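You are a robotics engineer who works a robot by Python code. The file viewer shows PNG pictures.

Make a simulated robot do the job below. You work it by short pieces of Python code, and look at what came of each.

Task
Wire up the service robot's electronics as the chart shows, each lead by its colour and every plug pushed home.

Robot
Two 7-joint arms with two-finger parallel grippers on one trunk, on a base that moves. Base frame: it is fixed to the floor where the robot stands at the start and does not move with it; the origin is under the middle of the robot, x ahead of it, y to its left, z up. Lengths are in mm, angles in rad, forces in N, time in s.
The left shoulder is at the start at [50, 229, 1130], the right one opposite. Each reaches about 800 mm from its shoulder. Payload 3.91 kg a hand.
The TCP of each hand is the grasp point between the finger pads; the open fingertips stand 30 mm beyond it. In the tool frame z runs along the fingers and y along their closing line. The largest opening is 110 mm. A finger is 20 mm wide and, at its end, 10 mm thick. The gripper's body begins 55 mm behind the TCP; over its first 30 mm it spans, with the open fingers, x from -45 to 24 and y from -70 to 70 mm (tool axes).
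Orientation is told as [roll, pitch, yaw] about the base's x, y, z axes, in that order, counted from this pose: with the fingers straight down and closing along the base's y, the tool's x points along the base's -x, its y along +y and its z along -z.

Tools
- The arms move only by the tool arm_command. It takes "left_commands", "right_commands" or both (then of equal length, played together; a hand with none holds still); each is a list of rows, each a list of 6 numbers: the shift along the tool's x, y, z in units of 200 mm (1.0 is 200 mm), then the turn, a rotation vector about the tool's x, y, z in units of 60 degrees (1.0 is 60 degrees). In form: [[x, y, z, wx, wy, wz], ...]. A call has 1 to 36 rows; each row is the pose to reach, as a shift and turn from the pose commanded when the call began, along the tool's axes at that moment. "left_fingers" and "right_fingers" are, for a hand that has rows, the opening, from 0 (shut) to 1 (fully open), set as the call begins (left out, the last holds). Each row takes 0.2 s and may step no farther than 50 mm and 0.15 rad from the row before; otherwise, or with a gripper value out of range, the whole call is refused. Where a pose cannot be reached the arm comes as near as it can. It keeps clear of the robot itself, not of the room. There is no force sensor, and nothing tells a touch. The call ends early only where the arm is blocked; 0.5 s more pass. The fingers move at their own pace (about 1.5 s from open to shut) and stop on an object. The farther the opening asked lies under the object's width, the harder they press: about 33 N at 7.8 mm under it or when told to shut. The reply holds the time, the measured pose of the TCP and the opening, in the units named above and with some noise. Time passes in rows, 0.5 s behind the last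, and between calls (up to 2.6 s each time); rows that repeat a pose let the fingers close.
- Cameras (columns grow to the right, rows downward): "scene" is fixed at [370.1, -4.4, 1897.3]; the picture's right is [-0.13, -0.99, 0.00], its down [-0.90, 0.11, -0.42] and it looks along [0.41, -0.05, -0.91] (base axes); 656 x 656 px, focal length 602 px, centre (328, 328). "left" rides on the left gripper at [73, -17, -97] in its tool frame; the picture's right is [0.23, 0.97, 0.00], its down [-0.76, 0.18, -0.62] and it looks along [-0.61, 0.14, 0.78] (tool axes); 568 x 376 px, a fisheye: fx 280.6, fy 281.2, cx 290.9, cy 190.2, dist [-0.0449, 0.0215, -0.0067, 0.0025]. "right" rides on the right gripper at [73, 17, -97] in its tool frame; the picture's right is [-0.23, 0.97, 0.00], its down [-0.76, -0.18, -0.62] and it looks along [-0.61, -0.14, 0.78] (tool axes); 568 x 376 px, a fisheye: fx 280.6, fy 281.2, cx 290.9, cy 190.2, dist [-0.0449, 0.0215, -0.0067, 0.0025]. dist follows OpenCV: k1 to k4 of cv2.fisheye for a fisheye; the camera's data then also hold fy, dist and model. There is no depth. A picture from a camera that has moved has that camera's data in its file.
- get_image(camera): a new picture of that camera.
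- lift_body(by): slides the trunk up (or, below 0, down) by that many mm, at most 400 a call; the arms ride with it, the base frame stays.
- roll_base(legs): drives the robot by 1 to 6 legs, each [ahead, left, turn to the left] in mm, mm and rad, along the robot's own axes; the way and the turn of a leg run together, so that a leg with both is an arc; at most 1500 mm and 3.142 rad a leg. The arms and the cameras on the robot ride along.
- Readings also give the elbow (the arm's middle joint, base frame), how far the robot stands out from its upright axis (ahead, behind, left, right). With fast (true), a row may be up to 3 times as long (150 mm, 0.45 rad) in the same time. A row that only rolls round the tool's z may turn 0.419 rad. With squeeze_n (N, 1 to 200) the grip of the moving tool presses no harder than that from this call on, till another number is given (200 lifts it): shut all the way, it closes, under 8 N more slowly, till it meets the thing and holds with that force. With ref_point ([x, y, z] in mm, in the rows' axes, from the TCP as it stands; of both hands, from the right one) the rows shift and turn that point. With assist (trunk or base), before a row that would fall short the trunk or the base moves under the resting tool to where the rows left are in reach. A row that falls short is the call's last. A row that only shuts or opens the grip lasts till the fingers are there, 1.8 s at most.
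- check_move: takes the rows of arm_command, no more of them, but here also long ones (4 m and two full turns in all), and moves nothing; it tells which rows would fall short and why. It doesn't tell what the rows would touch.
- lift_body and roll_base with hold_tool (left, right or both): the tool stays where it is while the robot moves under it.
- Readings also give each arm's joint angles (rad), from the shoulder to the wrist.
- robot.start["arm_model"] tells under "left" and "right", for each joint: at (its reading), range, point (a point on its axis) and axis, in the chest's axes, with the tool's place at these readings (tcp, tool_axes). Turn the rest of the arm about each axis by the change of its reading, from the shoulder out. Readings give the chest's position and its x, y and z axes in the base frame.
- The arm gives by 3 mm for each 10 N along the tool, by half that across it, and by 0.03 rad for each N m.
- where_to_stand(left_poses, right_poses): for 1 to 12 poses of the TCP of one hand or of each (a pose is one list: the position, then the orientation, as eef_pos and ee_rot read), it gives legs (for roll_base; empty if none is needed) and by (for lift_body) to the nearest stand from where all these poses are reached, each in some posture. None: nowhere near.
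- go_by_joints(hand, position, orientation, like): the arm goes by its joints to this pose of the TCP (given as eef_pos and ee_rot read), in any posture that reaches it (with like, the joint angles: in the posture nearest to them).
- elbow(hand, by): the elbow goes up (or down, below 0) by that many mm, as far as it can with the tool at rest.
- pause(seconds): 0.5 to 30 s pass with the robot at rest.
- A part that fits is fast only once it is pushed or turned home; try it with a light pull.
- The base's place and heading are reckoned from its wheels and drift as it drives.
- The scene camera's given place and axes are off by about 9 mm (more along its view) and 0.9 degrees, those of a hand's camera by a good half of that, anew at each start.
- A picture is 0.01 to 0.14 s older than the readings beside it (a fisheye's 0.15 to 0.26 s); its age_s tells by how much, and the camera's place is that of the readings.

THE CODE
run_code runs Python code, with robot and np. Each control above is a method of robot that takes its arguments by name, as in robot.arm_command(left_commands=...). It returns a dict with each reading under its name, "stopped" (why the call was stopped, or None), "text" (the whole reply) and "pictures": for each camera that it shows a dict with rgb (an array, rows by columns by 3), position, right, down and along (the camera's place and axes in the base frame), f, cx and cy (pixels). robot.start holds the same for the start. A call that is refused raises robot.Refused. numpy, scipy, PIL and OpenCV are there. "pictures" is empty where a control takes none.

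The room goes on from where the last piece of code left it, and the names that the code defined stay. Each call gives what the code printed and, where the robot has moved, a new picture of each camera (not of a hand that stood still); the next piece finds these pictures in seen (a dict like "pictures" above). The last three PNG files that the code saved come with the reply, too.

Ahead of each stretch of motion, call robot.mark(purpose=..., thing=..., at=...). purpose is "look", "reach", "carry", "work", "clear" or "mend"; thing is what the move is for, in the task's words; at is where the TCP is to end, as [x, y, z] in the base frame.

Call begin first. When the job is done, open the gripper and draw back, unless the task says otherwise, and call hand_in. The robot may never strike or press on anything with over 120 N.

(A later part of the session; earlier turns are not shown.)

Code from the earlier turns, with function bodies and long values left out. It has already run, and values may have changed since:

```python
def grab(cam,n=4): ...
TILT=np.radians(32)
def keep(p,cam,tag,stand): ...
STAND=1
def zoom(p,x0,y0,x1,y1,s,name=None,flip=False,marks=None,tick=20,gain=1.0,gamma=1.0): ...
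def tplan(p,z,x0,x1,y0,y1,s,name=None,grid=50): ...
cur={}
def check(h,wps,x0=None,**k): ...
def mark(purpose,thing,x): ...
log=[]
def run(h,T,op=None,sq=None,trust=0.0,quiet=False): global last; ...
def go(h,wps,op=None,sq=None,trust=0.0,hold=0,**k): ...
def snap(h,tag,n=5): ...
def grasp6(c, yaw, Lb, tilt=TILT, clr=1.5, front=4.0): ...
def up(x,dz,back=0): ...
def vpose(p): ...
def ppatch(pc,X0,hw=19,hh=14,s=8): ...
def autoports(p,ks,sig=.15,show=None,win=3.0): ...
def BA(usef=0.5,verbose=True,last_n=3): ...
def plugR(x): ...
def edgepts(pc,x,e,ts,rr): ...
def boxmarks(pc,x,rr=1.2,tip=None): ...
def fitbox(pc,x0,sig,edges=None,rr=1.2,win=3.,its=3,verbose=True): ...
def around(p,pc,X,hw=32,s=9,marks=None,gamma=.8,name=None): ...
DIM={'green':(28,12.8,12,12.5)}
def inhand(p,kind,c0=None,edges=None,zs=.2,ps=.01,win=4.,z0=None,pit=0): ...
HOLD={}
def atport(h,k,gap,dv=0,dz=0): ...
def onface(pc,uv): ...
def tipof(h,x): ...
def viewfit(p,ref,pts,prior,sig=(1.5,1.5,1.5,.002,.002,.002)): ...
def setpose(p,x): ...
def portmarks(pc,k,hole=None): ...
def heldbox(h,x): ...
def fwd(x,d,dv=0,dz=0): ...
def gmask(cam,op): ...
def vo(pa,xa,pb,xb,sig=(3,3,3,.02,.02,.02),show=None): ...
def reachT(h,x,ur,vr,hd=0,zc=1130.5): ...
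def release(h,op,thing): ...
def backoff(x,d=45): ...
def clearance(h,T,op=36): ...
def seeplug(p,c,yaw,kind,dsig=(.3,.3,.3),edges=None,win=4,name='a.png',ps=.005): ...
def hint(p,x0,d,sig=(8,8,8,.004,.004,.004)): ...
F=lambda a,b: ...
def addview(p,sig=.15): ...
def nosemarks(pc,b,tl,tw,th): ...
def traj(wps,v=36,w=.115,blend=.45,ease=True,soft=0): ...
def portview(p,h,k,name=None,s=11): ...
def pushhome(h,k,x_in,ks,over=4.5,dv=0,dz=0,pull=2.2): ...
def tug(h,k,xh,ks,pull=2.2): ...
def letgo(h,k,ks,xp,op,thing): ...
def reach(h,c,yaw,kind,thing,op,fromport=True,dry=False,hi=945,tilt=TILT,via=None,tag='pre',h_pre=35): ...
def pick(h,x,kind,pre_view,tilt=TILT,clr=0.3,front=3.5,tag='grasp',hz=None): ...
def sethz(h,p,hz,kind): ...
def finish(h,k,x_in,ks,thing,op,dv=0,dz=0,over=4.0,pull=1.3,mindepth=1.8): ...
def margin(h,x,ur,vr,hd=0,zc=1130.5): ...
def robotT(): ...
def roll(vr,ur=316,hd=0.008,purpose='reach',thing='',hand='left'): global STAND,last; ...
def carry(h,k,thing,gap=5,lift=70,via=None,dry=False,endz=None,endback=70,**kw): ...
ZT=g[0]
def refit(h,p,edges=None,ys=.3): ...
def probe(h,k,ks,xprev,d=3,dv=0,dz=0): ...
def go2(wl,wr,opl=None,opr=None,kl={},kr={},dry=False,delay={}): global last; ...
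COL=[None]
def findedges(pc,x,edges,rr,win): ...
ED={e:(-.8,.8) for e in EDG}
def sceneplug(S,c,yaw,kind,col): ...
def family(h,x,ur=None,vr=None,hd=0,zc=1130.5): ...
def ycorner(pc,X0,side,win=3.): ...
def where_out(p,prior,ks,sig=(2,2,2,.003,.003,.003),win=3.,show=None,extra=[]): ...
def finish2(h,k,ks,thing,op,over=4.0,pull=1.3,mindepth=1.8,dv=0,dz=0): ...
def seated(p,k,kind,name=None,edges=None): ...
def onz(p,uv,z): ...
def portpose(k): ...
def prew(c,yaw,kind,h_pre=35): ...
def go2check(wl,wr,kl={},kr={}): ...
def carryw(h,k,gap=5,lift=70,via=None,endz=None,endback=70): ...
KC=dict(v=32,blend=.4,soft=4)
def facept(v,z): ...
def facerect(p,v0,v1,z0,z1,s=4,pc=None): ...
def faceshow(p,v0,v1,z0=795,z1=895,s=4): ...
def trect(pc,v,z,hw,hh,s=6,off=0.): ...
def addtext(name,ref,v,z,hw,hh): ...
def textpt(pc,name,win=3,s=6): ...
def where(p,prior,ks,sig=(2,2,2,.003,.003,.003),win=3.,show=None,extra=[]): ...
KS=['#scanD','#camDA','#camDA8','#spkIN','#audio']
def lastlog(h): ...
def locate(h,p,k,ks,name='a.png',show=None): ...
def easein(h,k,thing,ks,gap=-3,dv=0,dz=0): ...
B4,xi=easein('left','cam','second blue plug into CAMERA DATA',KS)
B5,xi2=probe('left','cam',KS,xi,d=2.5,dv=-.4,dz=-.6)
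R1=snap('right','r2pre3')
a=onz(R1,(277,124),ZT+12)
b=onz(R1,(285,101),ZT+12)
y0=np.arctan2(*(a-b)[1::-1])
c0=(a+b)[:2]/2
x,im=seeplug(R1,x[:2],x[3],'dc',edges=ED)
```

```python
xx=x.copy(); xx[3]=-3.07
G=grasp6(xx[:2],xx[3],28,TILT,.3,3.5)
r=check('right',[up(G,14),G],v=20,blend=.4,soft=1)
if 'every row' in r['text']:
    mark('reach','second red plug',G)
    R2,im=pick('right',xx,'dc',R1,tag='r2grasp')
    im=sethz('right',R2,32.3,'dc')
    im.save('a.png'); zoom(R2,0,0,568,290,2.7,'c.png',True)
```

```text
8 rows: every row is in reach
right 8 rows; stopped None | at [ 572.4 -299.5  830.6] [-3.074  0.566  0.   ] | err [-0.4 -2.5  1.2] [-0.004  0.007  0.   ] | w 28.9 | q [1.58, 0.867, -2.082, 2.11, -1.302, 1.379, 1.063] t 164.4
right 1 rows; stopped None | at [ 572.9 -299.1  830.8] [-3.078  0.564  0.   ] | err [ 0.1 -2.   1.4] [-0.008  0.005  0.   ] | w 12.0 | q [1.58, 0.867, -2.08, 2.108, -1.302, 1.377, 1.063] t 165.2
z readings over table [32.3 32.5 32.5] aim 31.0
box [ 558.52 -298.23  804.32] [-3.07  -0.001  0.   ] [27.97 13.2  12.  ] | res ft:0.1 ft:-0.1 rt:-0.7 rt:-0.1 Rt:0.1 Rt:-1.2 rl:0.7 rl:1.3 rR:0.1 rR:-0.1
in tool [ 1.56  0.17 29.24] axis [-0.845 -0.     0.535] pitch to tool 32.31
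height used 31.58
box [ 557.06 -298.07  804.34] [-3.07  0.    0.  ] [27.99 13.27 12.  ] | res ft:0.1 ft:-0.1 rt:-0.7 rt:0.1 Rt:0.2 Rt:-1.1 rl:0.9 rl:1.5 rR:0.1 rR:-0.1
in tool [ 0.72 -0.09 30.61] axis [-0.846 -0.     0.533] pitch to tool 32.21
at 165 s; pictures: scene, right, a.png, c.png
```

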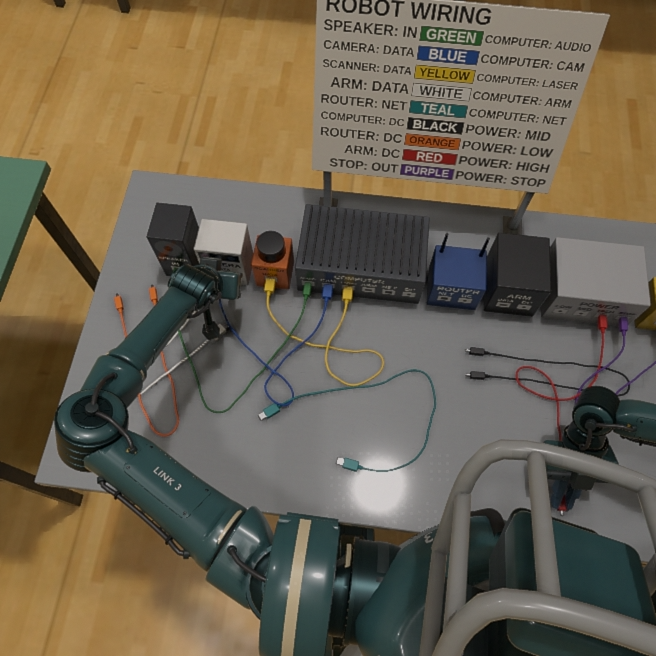

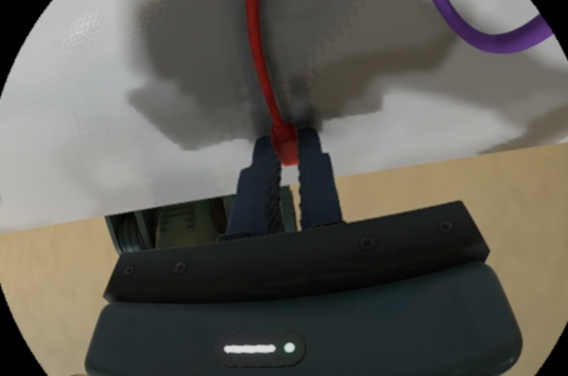

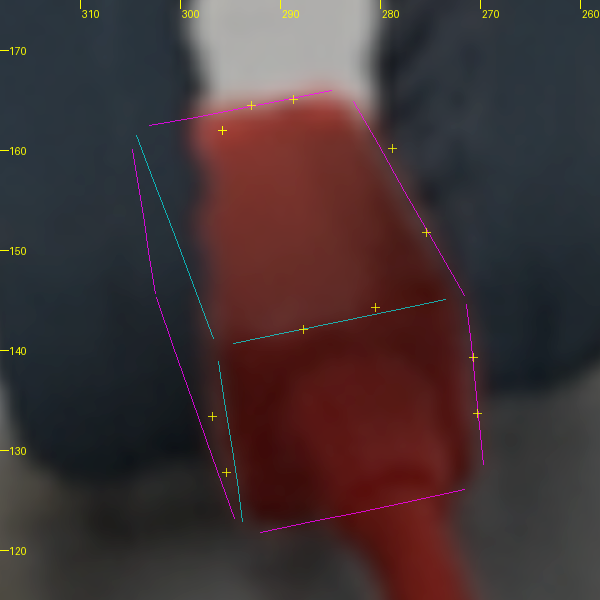

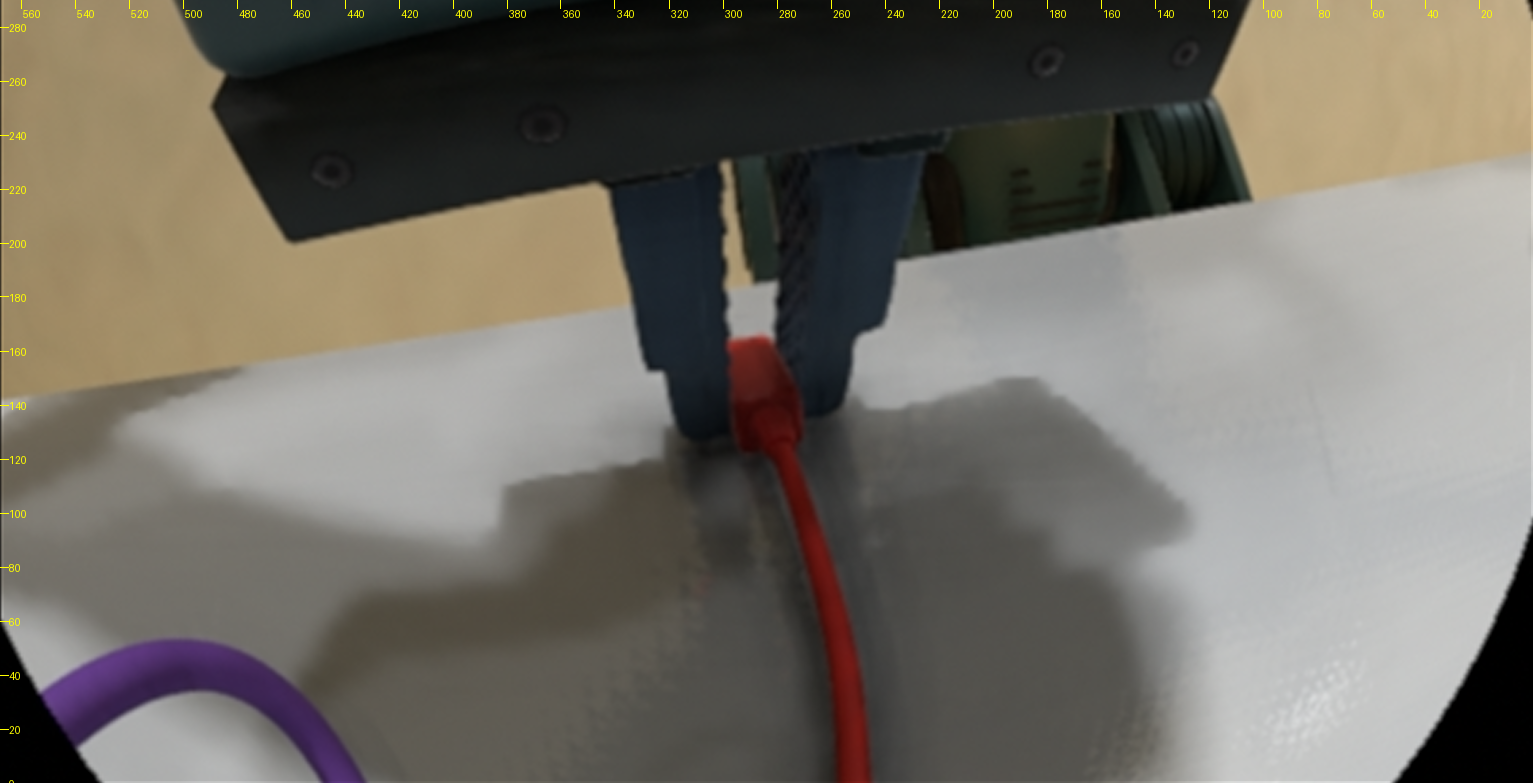

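```python
HOLD['right']['c'][1]=-.4
S=keep(grab('scene',6),'scene','S',STAND)
tplan(S,ZT+5,520,940,-120,420,2.6,'a.png',50)
cA,yA=sceneplug(S,(660,226),np.radians(120),'teal','teal'); print(cA,np.degrees(yA))
cB,yB=sceneplug(S,(582,74),np.radians(75),'teal','teal'); print(cB,np.degrees(yB))
G=grasp6(cA,yA,28); print(margin('left',G,*robotT())); family('left',G)
G=grasp6(cB,yB,28); print(margin('left',G,*robotT()),margin('right',G,*robotT()))
```

```text
[662.97004754 232.26273111] 134.92583883553868
[580.18817435  74.56731241] 79.78105061750745
0.4(399)
  elbow z 1040 [ 1.08  0.94 -1.4   1.85 -1.84  1.99  0.14] margin 0.02
  elbow z 1061 [ 1.21  0.94 -1.57  1.85 -1.77  1.91  0.16] margin 0.10
  elbow z 1103 [ 1.47  0.92 -1.89  1.85 -1.65  1.75  0.18] margin 0.26
  elbow z 1127 [ 1.6   0.88 -2.07  1.85 -1.58  1.66  0.18] margin 0.35
  elbow z 1147 [ 1.7   0.84 -2.21  1.85 -1.52  1.58  0.18] margin 0.36
  elbow z 1174 [ 1.82  0.77 -2.38  1.85 -1.44  1.46  0.17] margin 0.19
  elbow z 1197 [ 1.91  0.69 -2.52  1.85 -1.36  1.36  0.16] margin 0.05
0.2(293) 0.4(368)
at 165 s; pictures: a.png
```

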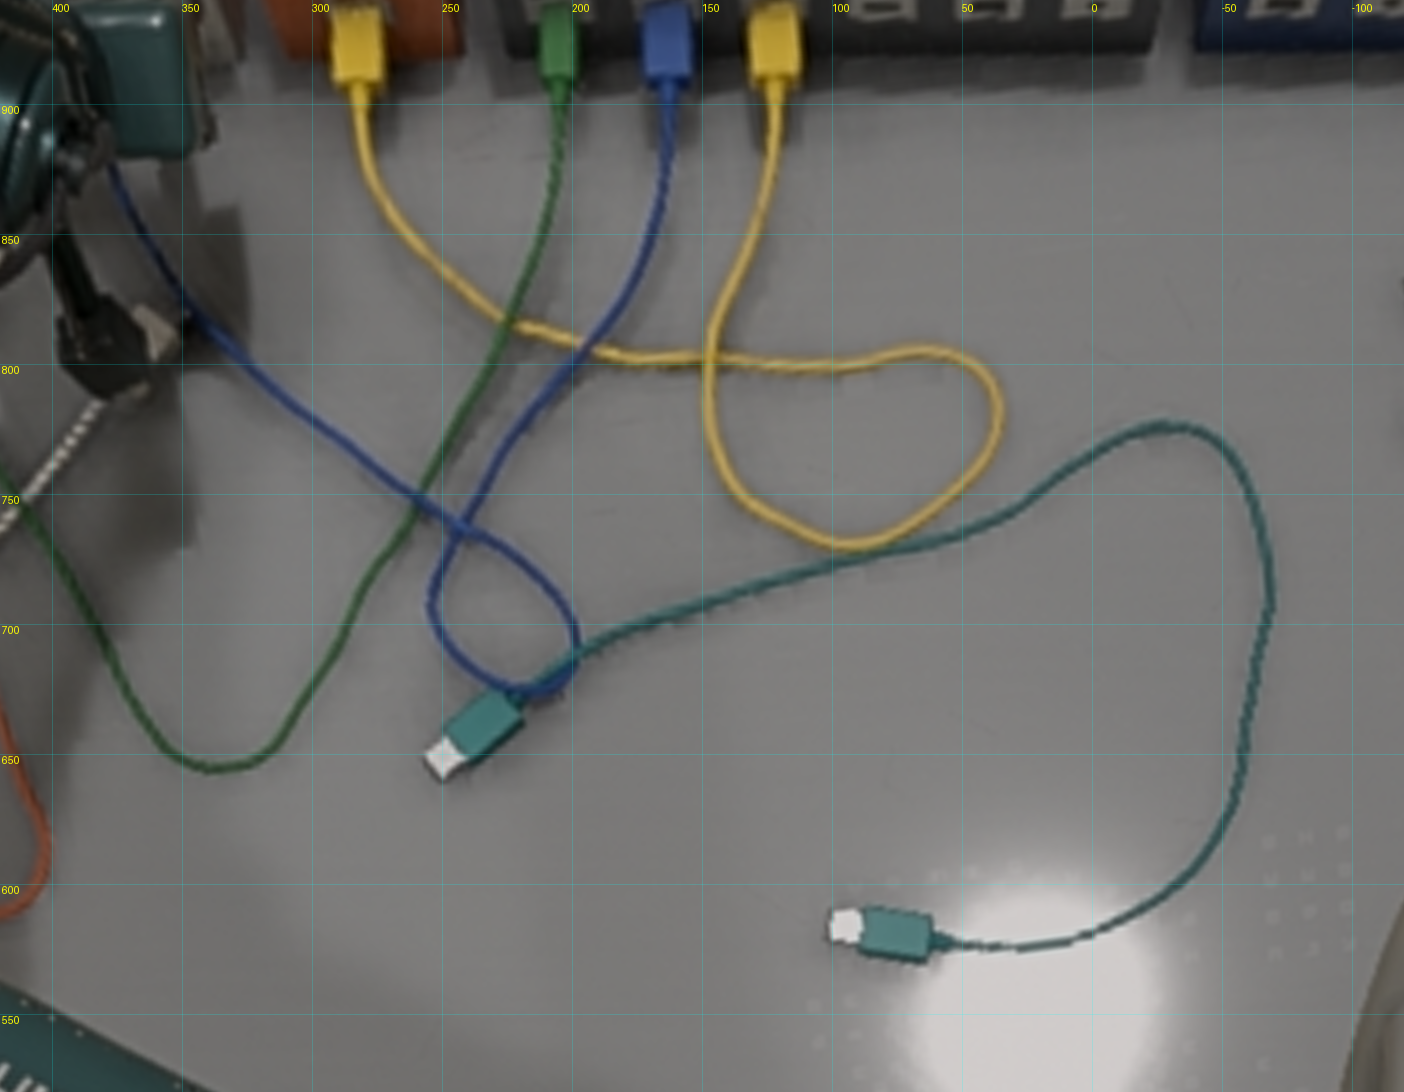

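```python
def reachw(h,c,yaw,kind,hi=945,via=None,h_pre=35):
    G=grasp6(c,yaw,DIM[kind][0]); x0=cur[h]
    b=backoff(x0,70); b[3]=x0[3]+(G[3]-x0[3])*.03
    mid=(backoff(x0,90)+up(G,90))/2; mid[2]=hi
    return G,[b]+(via if via is not None else [mid])+[up(G,h_pre+50,15),up(G,h_pre,8)]
GA,wl=reachw('left',cA,yA,'teal',hi=935)
wr=carryw('right','adc',via=[np.array([665,-310,925,-1.7,TILT,0]),np.array([760,-270,920,-.7,TILT,0])],endback=60)
go2(wl,wr,kl=dict(soft=3),kr=dict(KC,w=.125),dry=True)
```

```text
32 every row is in reach
apart [591, 579, 565, 550, 529, 510, 486, 461, 439, 418, 400, 383, 369, 357, 348, 340, 335, 333, 333, 330, 322, 314, 308, 303, 301, 304, 308, 310, 310, 311, 311, 311]
to faces [ 12  29  45  56  66  74  83  91 100 109 118 128 137 115 116 117 119 122 126 131 118 117 117 118 118 118 118 118 118 118 118 118] | body over table 86 | tips [ 44  64  80  88  93  96  98  99 101 101 102 102 102 101 100  98  96  95  92  87  80  66  48  38  37  37  36  36  36  36  36  36]
to faces [209 208 204 198 194 190 189 188 200 193 186 179 174 169 165 162 159 154 142 129 117 104  90  76  63  49  34  24  21  20  20  20] | body over table 62 | tips [13 38 59 68 74 79 81 84 87 89 91 93 94 94 94 94 93 92 91 90 87 83 78 71 58 42 34 34 34 34 34 34]
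at 165 s; pictures: scene
```

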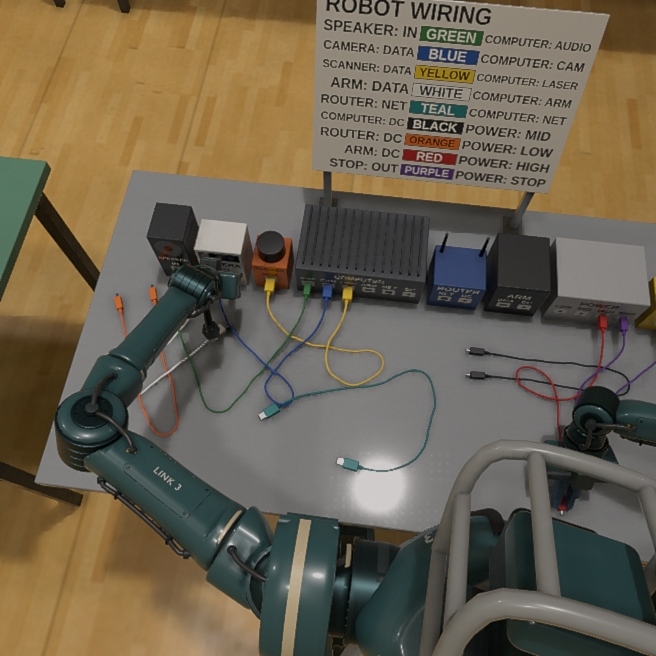

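```python
mark('carry','second red plug to ARM DC',atport('right','adc',-9.5))
go2(wl,wr,opl=32,kl=dict(soft=3),kr=dict(KC,w=.125))
R3=snap('right','adc_port'); T1=snap('left','t1pre')
zoom(R3,0,0,568,290,2.7,'c.png',True)
KS=['rnet','rdc','low*','mid*']
xl=locate('right',R3,'adc',KS,show='b.png')
```

```text
left 32 rows; stopped None | at [678.4 213.  867. ] [2.366 0.558 0.001] | err [-0.4 -3.4  1.4] [ 0.011 -0.001  0.001] | w 31.7 | q [1.655, 0.887, -2.002, 1.874, -1.517, 1.754, 0.201]
right 32 rows; stopped None | at [ 877.8 -229.   861.3] [0.001 0.566 0.   ] | err [-0.3 -4.7 -2.1] [-0.007  0.004  0.   ] | w 12.0 | q [1.731, 0.517, -2.124, 1.712, -2.135, 0.935, -1.653]
adc_port [ 877.17 -226.89  860.64] [ 0.0016  0.5661 -0.0008] d [0.06 2.58 0.54] rnet(25.6x18.5 e-0.0,0.0) rdc(25.4x18.5 e0.1,-0.0) low(6.2x6.2 e-0.1,-0.0) mid(6.1x6.0 e0.1,0.0)
adc_port [ 877.17 -226.88  860.64] [ 0.0015  0.566  -0.0009] d [-0.    0.01  0.  ] rnet(25.6x18.5 e-0.0,0.0) rdc(25.4x18.5 e0.1,-0.0) low(6.2x6.2 e-0.1,-0.0) mid(6.1x6.0 e0.1,0.0)
tip-port [-5.86 -2.87 -2.58]
at 172 s; pictures: scene, right, left, c.png, b.png, a.png
```

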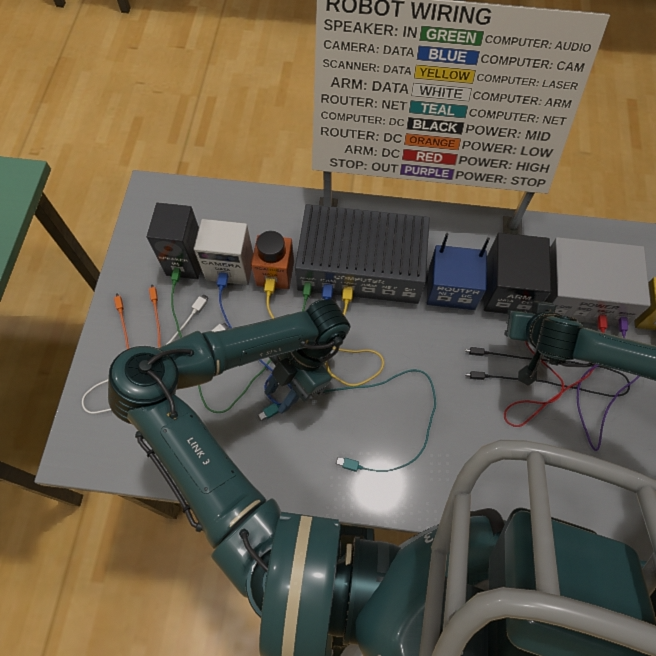

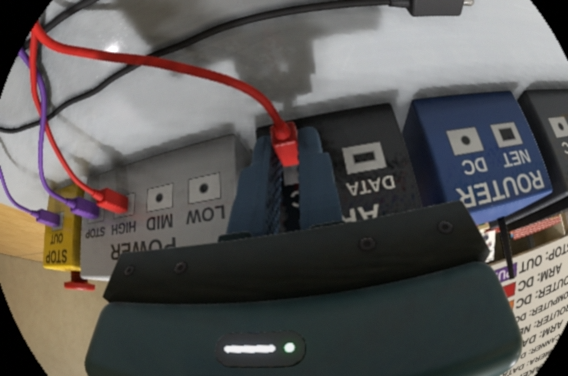

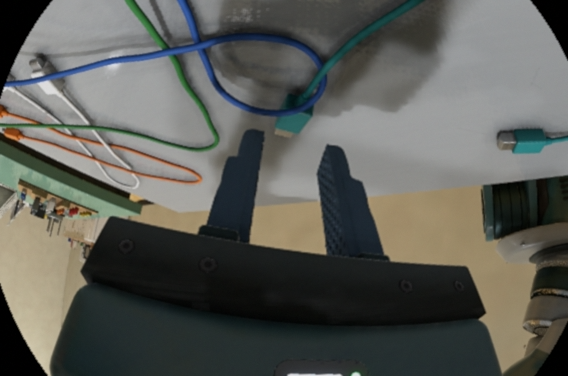

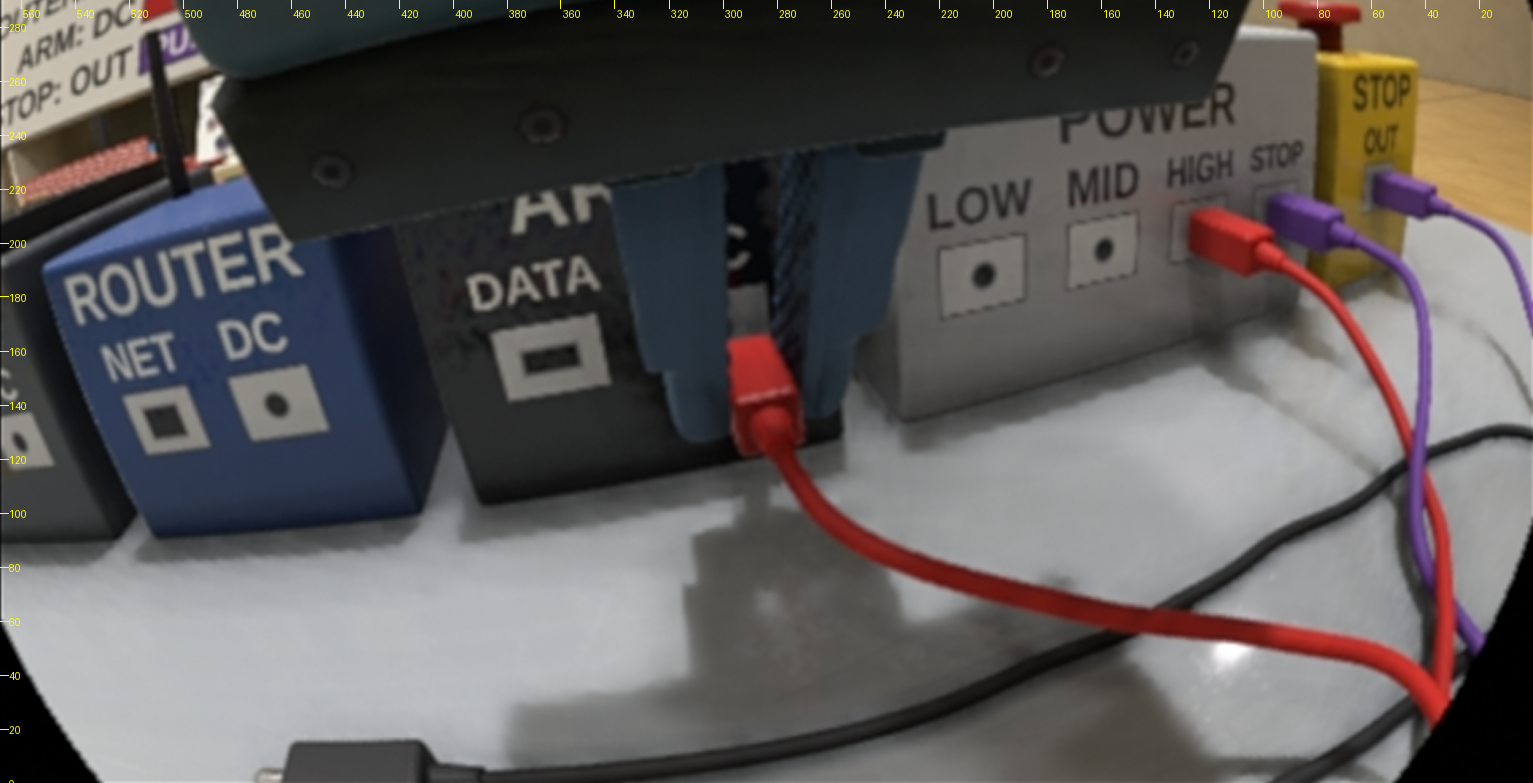

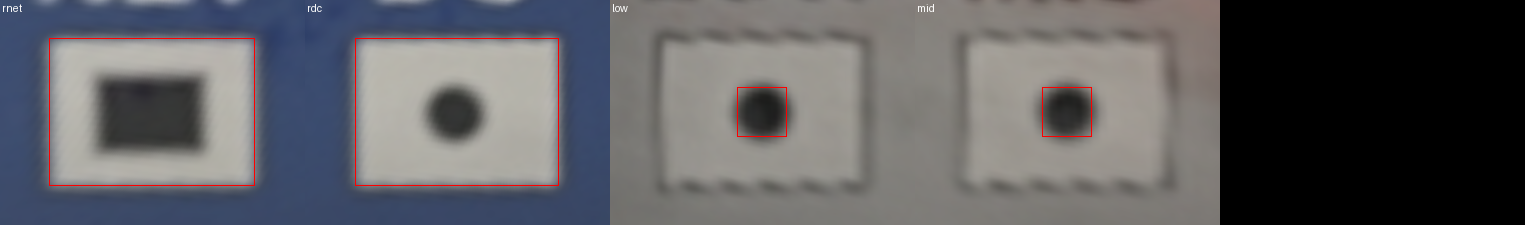

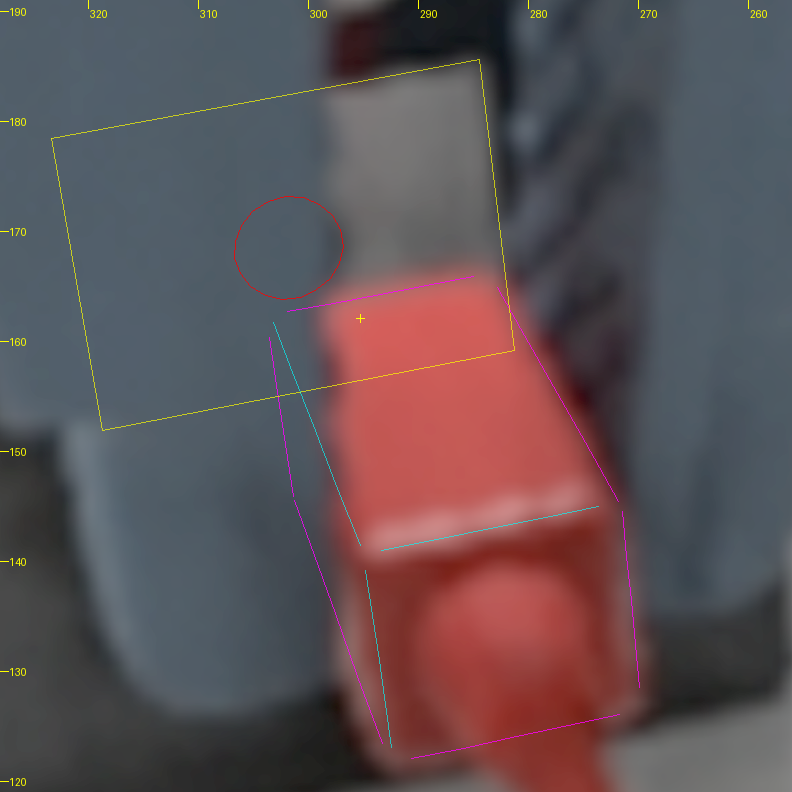

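```python
COL[0]='red'; H2,im=refit('right',R3)
KS=['rnet','rdc','adata','low*','mid*']
R4,xi=easein('right','adc','second red plug into ARM DC',KS)
portview(R4,'right','adc','a.png')
```

```text
box [ 892.71 -227.28  834.43] [ 0.001  0.023 -0.001] [28.03 12.5  12.15] | res ft:-0.2 ft:-0.2 rt:-0.4 rt:-0.2 Rt:0.1 Rt:-0.1 rR:-0.1 rR:0.1 rb:0.4 rb:0.4
in tool [ 0.94 -0.4  30.46] was [ 0.72 -0.4  30.61] pitch to tool 31.09
right 7 rows; stopped None | at [ 886.  -225.   863.4] [ 0.01   0.554 -0.003] | err [-0.1 -0.8  0. ] [ 0.003 -0.008 -0.003] | w 11.9 | q [1.731, 0.497, -2.115, 1.669, -2.087, 0.927, -1.703] t 173.2
adc_in [ 885.05 -224.14  863.44] [ 0.0119  0.5579 -0.0012] d [-1.01  0.49  0.06] rnet(25.7x18.5 e-0.1,0.0) rdc(25.4x18.4 e0.2,-0.0) adata(25.6x18.2 e-0.1,0.0) low(6.2x6.2 e0.1,0.0) mid(6.2x6.2 e-0.0,-0.0)
tip-port [ 1.81  0.27 -0.09] off aim [-1.076  0.105  0.07   0.005 -0.004 -0.001]
at 173 s; pictures: scene, right, a.png
```

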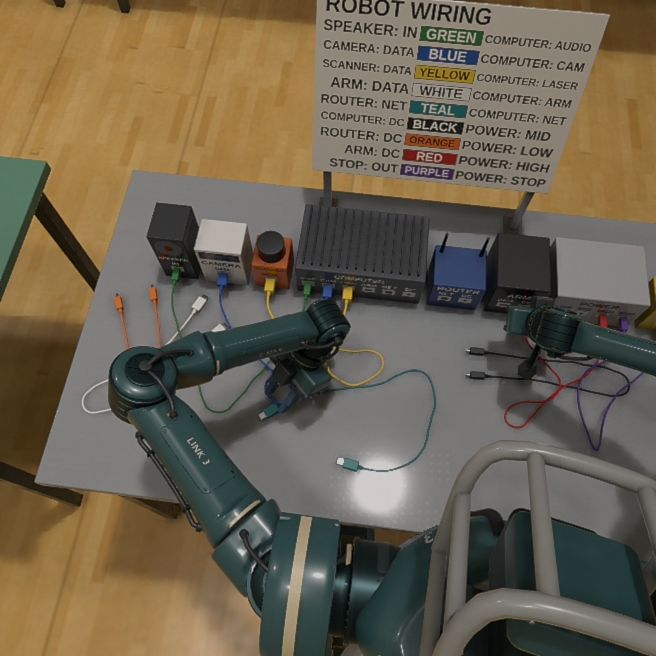

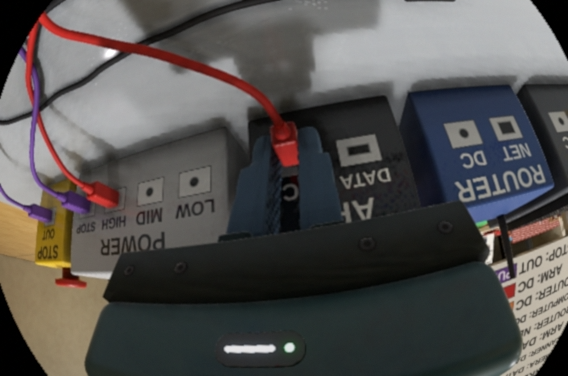

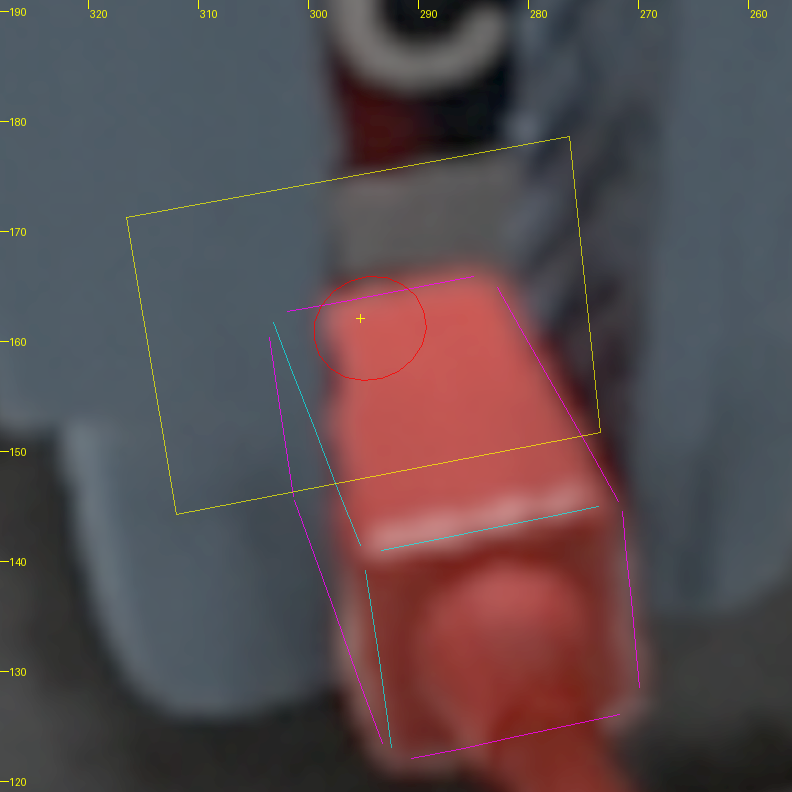

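```python
cur['right'][0]-=.6
print(finish('right','adc',xi,KS,'second red plug in ARM DC',28,dv=-.1))
```

```text
right 6 rows; stopped None | at [ 892.6 -225.5  865.5] [ 0.005  0.548 -0.005] | err [-4.  -1.2  2.1] [-0.002 -0.014 -0.005] | w 11.9 | q [1.724, 0.483, -2.11, 1.627, -2.059, 0.916, -1.74] t 174.5
adc_home [ 892.54 -224.06  863.37] [ 0.0114  0.5621 -0.0025] d [-0.09  0.13 -0.  ] rnet(25.8x18.4 e-0.1,0.0) rdc(25.4x18.3 e0.2,-0.0) adata(25.6x18.1 e-0.1,-0.0) low(6.3x6.2 e0.1,0.0) mid(6.2x6.1 e-0.0,-0.0)
HOME tip-port [ 9.41  0.3  -0.  ] held back [ 4.087 -0.205  0.002 -0.004  0.     0.002]
right 4 rows; stopped None | at [ 892.4 -225.4  865.2] [ 0.009  0.558 -0.002] | err [ 1.2 -1.1  1.8] [ 0.001 -0.004 -0.002] | w 11.9 | q [1.724, 0.489, -2.112, 1.639, -2.08, 0.918, -1.723] t 175.4
adc_pull [ 892.79 -224.06  863.33] [ 0.0109  0.5621 -0.0019] d [ 0.25  0.   -0.05] rnet(25.7x18.4 e-0.1,0.0) rdc(25.4x18.4 e0.2,-0.0) adata(25.6x18.1 e-0.1,0.0) low(6.3x6.2 e0.1,0.0) mid(6.2x6.2 e-0.0,-0.0)
PULL tip-port [ 9.66  0.3  -0.05] moved [ 0.25 -0.   -0.04] cmd-actual [-1.547 -0.244  0.048 -0.004 -0.     0.002]
right 1 rows; stopped None | at [ 892.6 -224.3  863.1] [0.009 0.556 0.003] | err [ 1.4  0.  -0.3] [ 0.002 -0.006  0.003] | w 28.2 | q [1.723, 0.492, -2.11, 1.642, -2.084, 0.913, -1.719] t 176.0
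adc_free [ 891.55 -224.5   861.86] [0.011  0.5618 0.0072] d [ 0.3  -0.2  -1.51] rnet(25.7x18.5 e-0.1,0.0) rdc(25.4x18.4 e0.2,-0.0) adata(25.7x18.2 e-0.1,0.0) low(6.3x6.2 e0.0,-0.0) mid(6.2x6.2 e0.0,-0.0)
sprang [-1.245 -0.445 -1.462  0.    -0.     0.009]
True
at 176 s; pictures: scene, right, a.png
```

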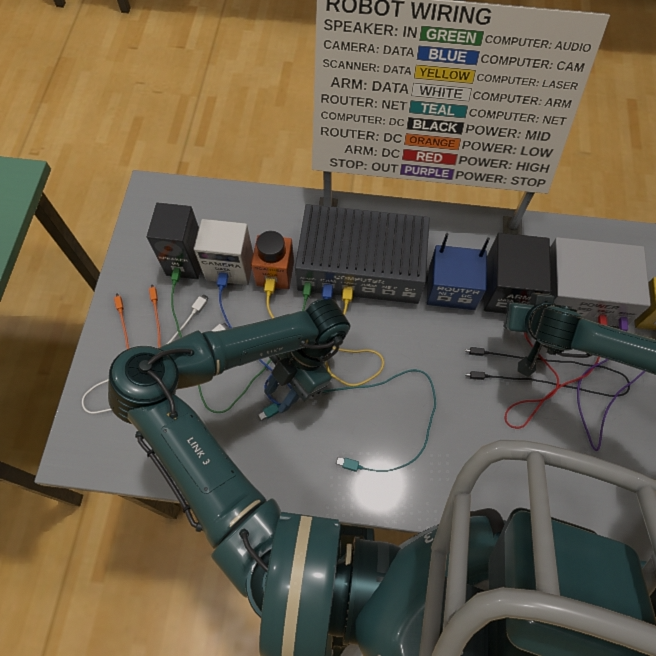

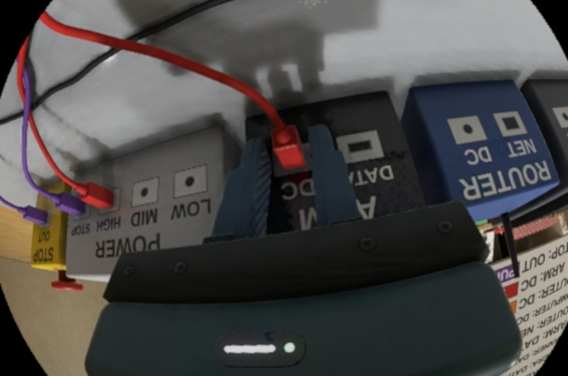

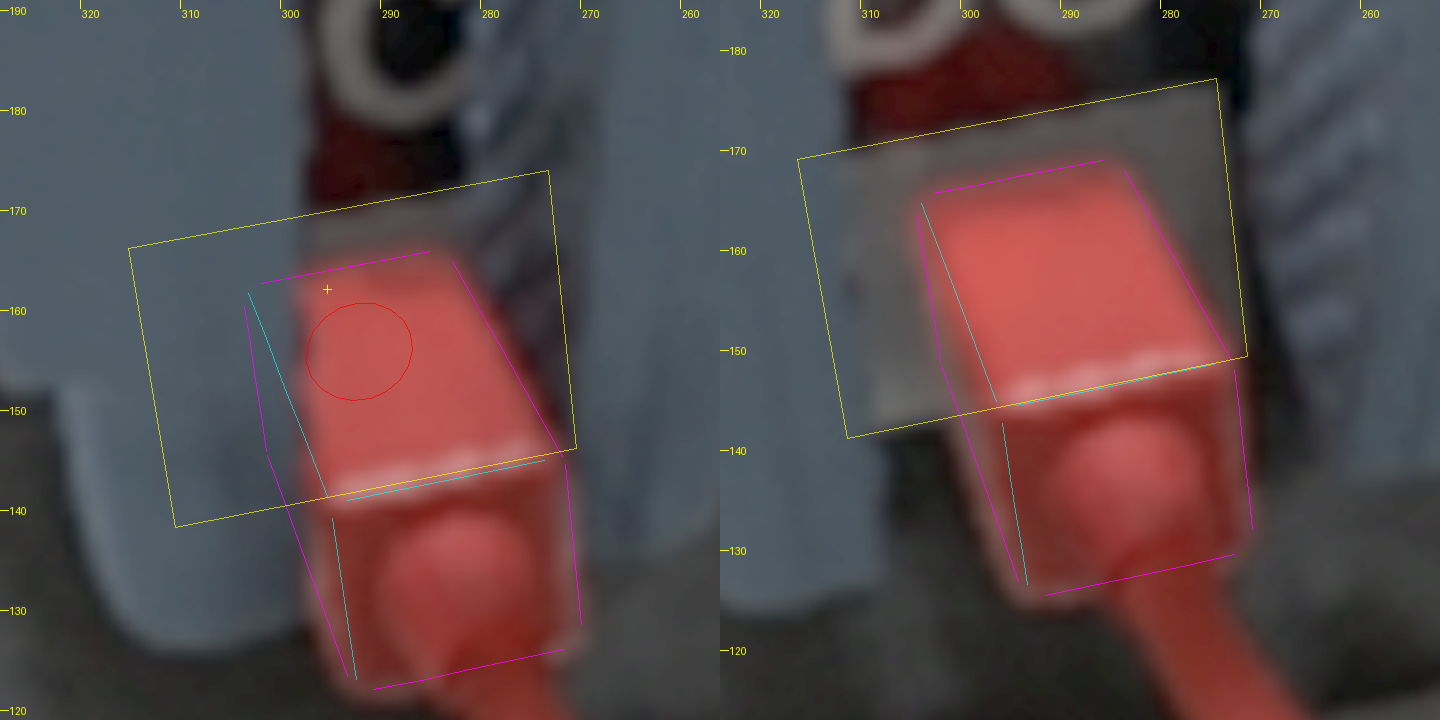

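```python
T1=snap('left','t1pre2'); zoom(T1,150,10,420,190,5.5,'c.png',True)
COL[0]='teal'
x,im=seeplug(T1,cA,yA,'teal',edges={'ft':(-.8,.8),'lt':(0,.8),'Rt':(0,.8),'Rb':(0,.8),'fR':(-.7,.7),'rR':(-.9,.2),'rb':(-.9,-.5)},win=5,ps=.03); im.save('a.png')
```

```text
box [655.79 235.26 804.3 ] [ 2.273 -0.05   0.011] [27.93 17.83 11.78] | res ft:-0.0 ft:0.1 lt:0.0 lt:-0.1 Rt:-0.6 Rt:-1.0 Rb:0.8 Rb:0.0 fR:-0.2 fR:0.2 rR:0.4 rR:-0.3 rb:-0.3 rb:-0.0
at 176 s; pictures: c.png, a.png
```

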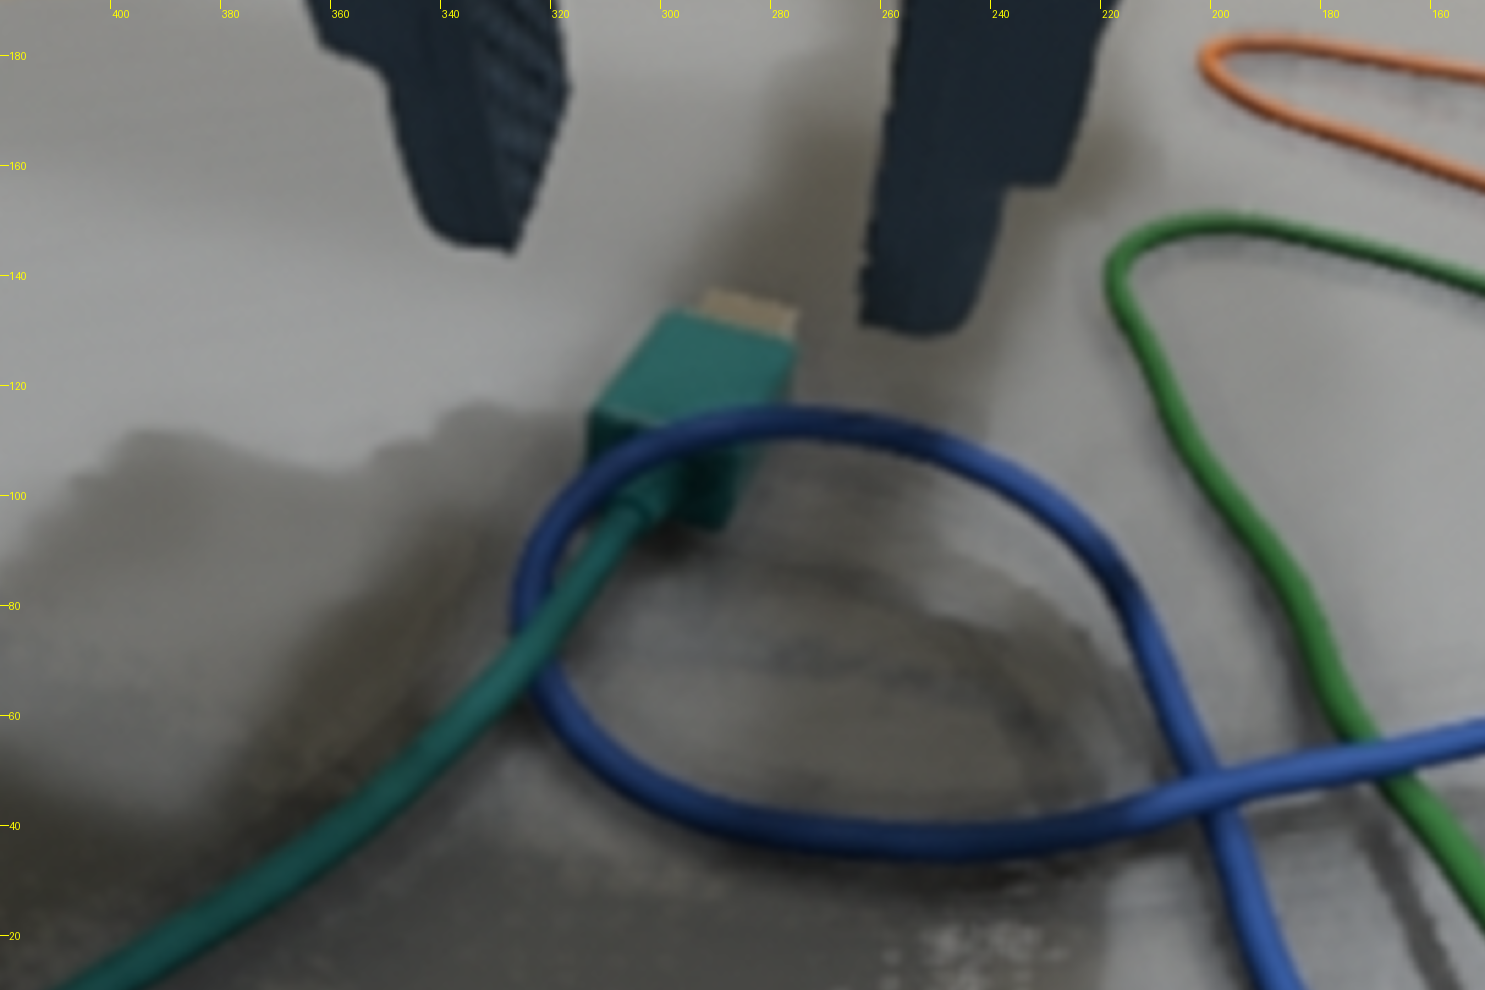

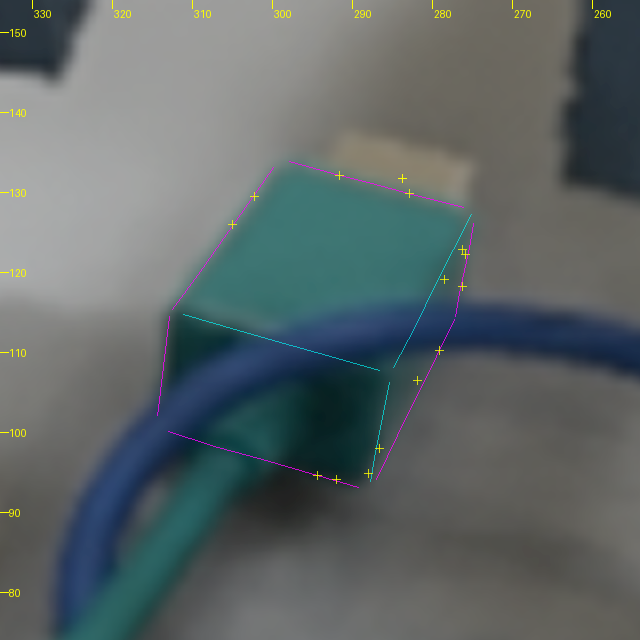

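```python
Z=lambda a,b:(420-a/5.5,190-b/5.5)
ax=np.array([np.cos(x[3]),np.sin(x[3])]); la=np.array([-ax[1],ax[0]])
for hgt in(10,14,18):
    print(hgt,[tuple(np.round([(onz(T1,Z(*q),ZT+hgt)[:2]-x[:2])@d for d in(ax,la)],1).tolist()) for q in[(560,520),(620,460),(700,430),(800,422),(900,440),(1000,480),(1100,555)]])
```

```text
10 [(-29.7, 5.8), (-17.2, 3.6), (-8.0, -2.6), (-1.6, -12.6), (-0.3, -24.1), (-3.6, -36.3), (-13.4, -48.6)]
14 [(-34.3, 4.3), (-22.3, 2.2), (-13.5, -3.7), (-7.3, -13.4), (-6.1, -24.4), (-9.3, -36.1), (-18.7, -47.9)]
18 [(-38.9, 2.8), (-27.4, 0.8), (-18.9, -4.9), (-13.0, -14.1), (-11.9, -24.7), (-15.0, -35.9), (-23.9, -47.2)]
at 176 s; pictures: none, as the robot has not moved
```

```python
def pick(h,x,kind,pre_view,tilt=TILT,clr=0.3,front=3.5,tag='grasp',hz=None,ahead=0,ps=.01):
    vp=vpose(pre_view); vp[3]=cur[h][3]+(vp[3]-cur[h][3]+np.pi)%(2*np.pi)-np.pi
    z=(vp[2]+cur[h][2])/2; cur[h]=vp.copy(); cur[h][2]=z
    yaw=cur[h][3]+(x[3]-cur[h][3]+np.pi)%(2*np.pi)-np.pi
    G=grasp6(x[:2],yaw,DIM[kind][0],tilt,clr,front)
    if ahead: go(h,[up(G,25,-ahead),up(G,9,-ahead*.8),G],v=14,trust=1,blend=.4,soft=1)
    else: go(h,[up(G,14),G],v=20,trust=1,blend=.4,soft=1)
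    run(h,np.array([cur[h]]),0,trust=1)
    p=snap(h,tag); vp=vpose(p)
    zs=[log[-2][2][2],log[-1][2][2],vp[2]]; print('z readings over table',np.round(np.array(zs)-ZT,1),'aim',round(G[2]-ZT,1))
    x=cur[h].copy(); x[4:]=(log[-1][2][4:]+vp[4:])/2
    x[2]=ZT+(hz if hz else max(np.mean(zs+[G[2]])-ZT-.5,30*np.cos(tilt)+10*np.sin(tilt)))
    setpose(p,x); HOLD[h],im=inhand(p,kind,ps=ps); print('height used',round(x[2]-ZT,2))
    return p,im
mark('reach','teal plug',grasp6(x[:2],x[3],28))
T2,im=pick('left',x,'teal',T1,tag='t1grasp',ahead=7,ps=.04,hz=31.6)
im.save('a.png'); zoom(T2,0,0,568,290,2.7,'c.png',True)
```

```text
left 7 rows; stopped None | at [664.4 224.2 830.4] [ 2.276  0.56  -0.002] | err [-0.4 -0.5  1. ] [ 0.002  0.001 -0.002] | w 31.8 | q [1.59, 0.911, -2.046, 1.913, -1.637, 1.688, 0.154] t 177.5
left 1 rows; stopped None | at [664.3 224.1 830.6] [ 2.274  0.56  -0.003] | err [-0.5 -0.5  1.2] [ 0.001  0.001 -0.003] | w 16.9 | q [1.59, 0.911, -2.047, 1.913, -1.637, 1.688, 0.154] t 178.3
z readings over table [32.1 32.3 31.2] aim 31.0
box [657.92 232.83 804.31] [ 2.273 -0.031 -0.004] [27.98 18.39 12.  ] | res ft:0.0 ft:0.1 rt:-1.4 rt:1.2 lt:-0.0 lt:0.2 rl:-1.1 rl:0.7 rR:-0.0 rR:-1.9
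in tool [ 4.53  0.04 27.36] axis [-0.831  0.     0.556] pitch to tool 33.76
height used 31.6
at 178 s; pictures: scene, left, a.png, c.png
```

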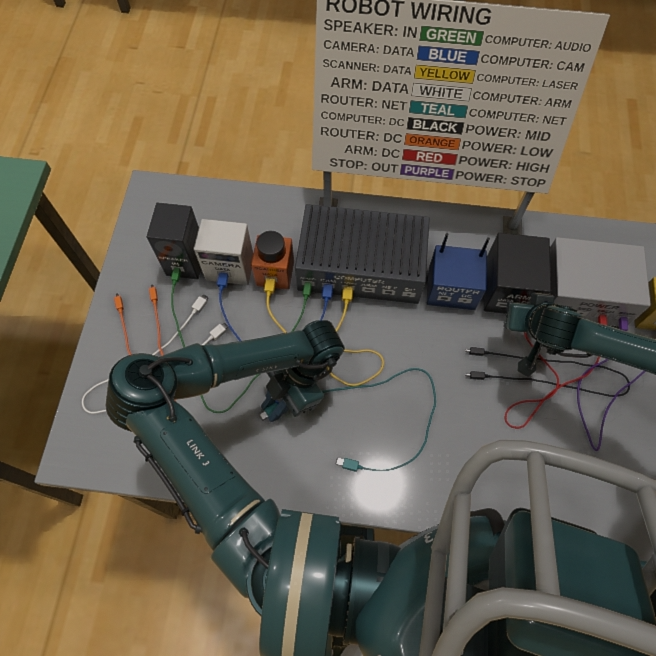

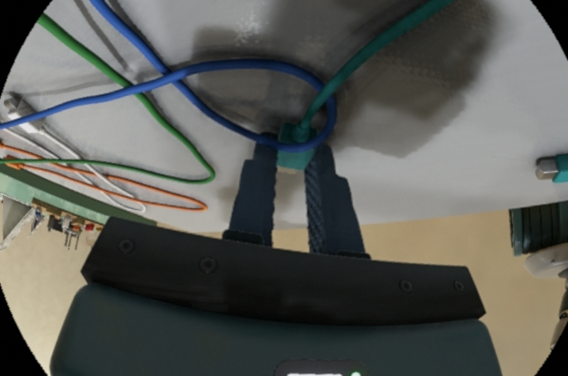

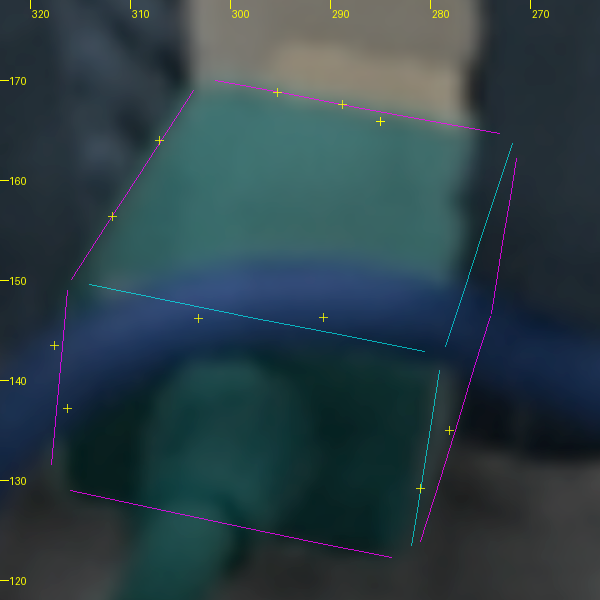

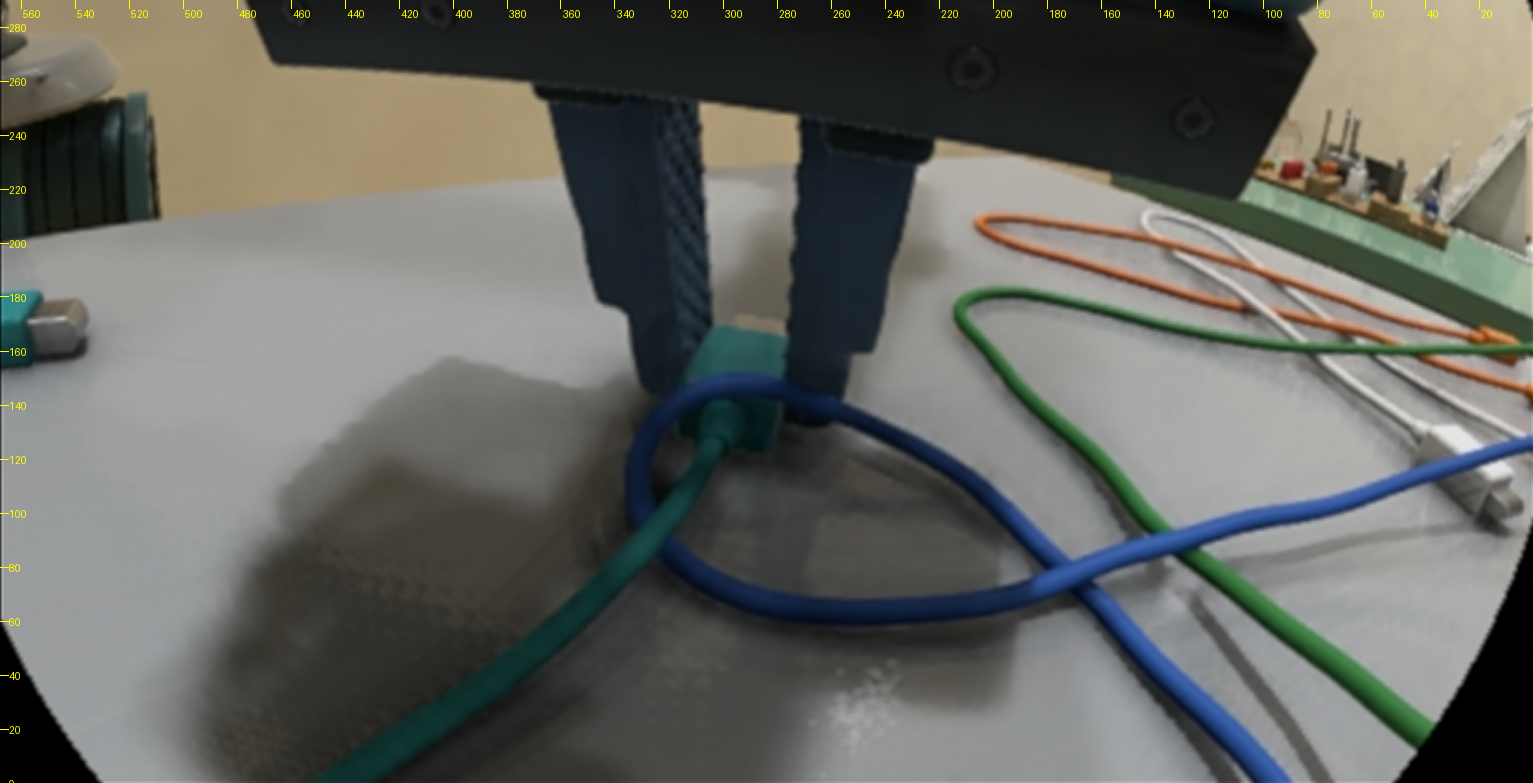

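```python
HOLD['left']['c'][1]=.5
wl=carryw('left','cnet',gap=6,lift=95,via=[np.array([715,120,945,1.2,TILT,0])],endback=75,endz=45)
xr=cur['right'].copy(); PARK=np.array([650,-480,985,0,TILT,0])
wr=[backoff(xr,75),np.array([760,-340,965,0,TILT,0]),PARK]
go2(wl,wr,kl=dict(KC,w=.12),kr=dict(v=32),dry=True)
```

```text
27 every row is in reach
apart [324, 319, 317, 312, 313, 318, 324, 333, 344, 358, 375, 395, 415, 430, 439, 441, 442, 439, 437, 444, 459, 468, 473, 475, 475, 475, 475]
to faces [141 145 151 162 159 179 186 193 185 175 165 155 145 135 125 116 107  97  86  69  49  33  23  20  19  19  19] | body over table 63 | tips [ 13  38  70  89  98 103 105 108 110 111 110 108 106 102  97  93  88  82  74  59  41  34  34  34  34  34  34]
to faces [ 13  29  49  69  87 105 123 141 160 178 197 216 233 261 266 266 266 266 266 266 266 266 266 266 266 266 266] | body over table 92 | tips [ 42  61  82  99 111 119 126 132 137 142 146 150 153 155 156 156 156 156 156 156 156 156 156 156 156 156 156]
at 178 s; pictures: scene
```

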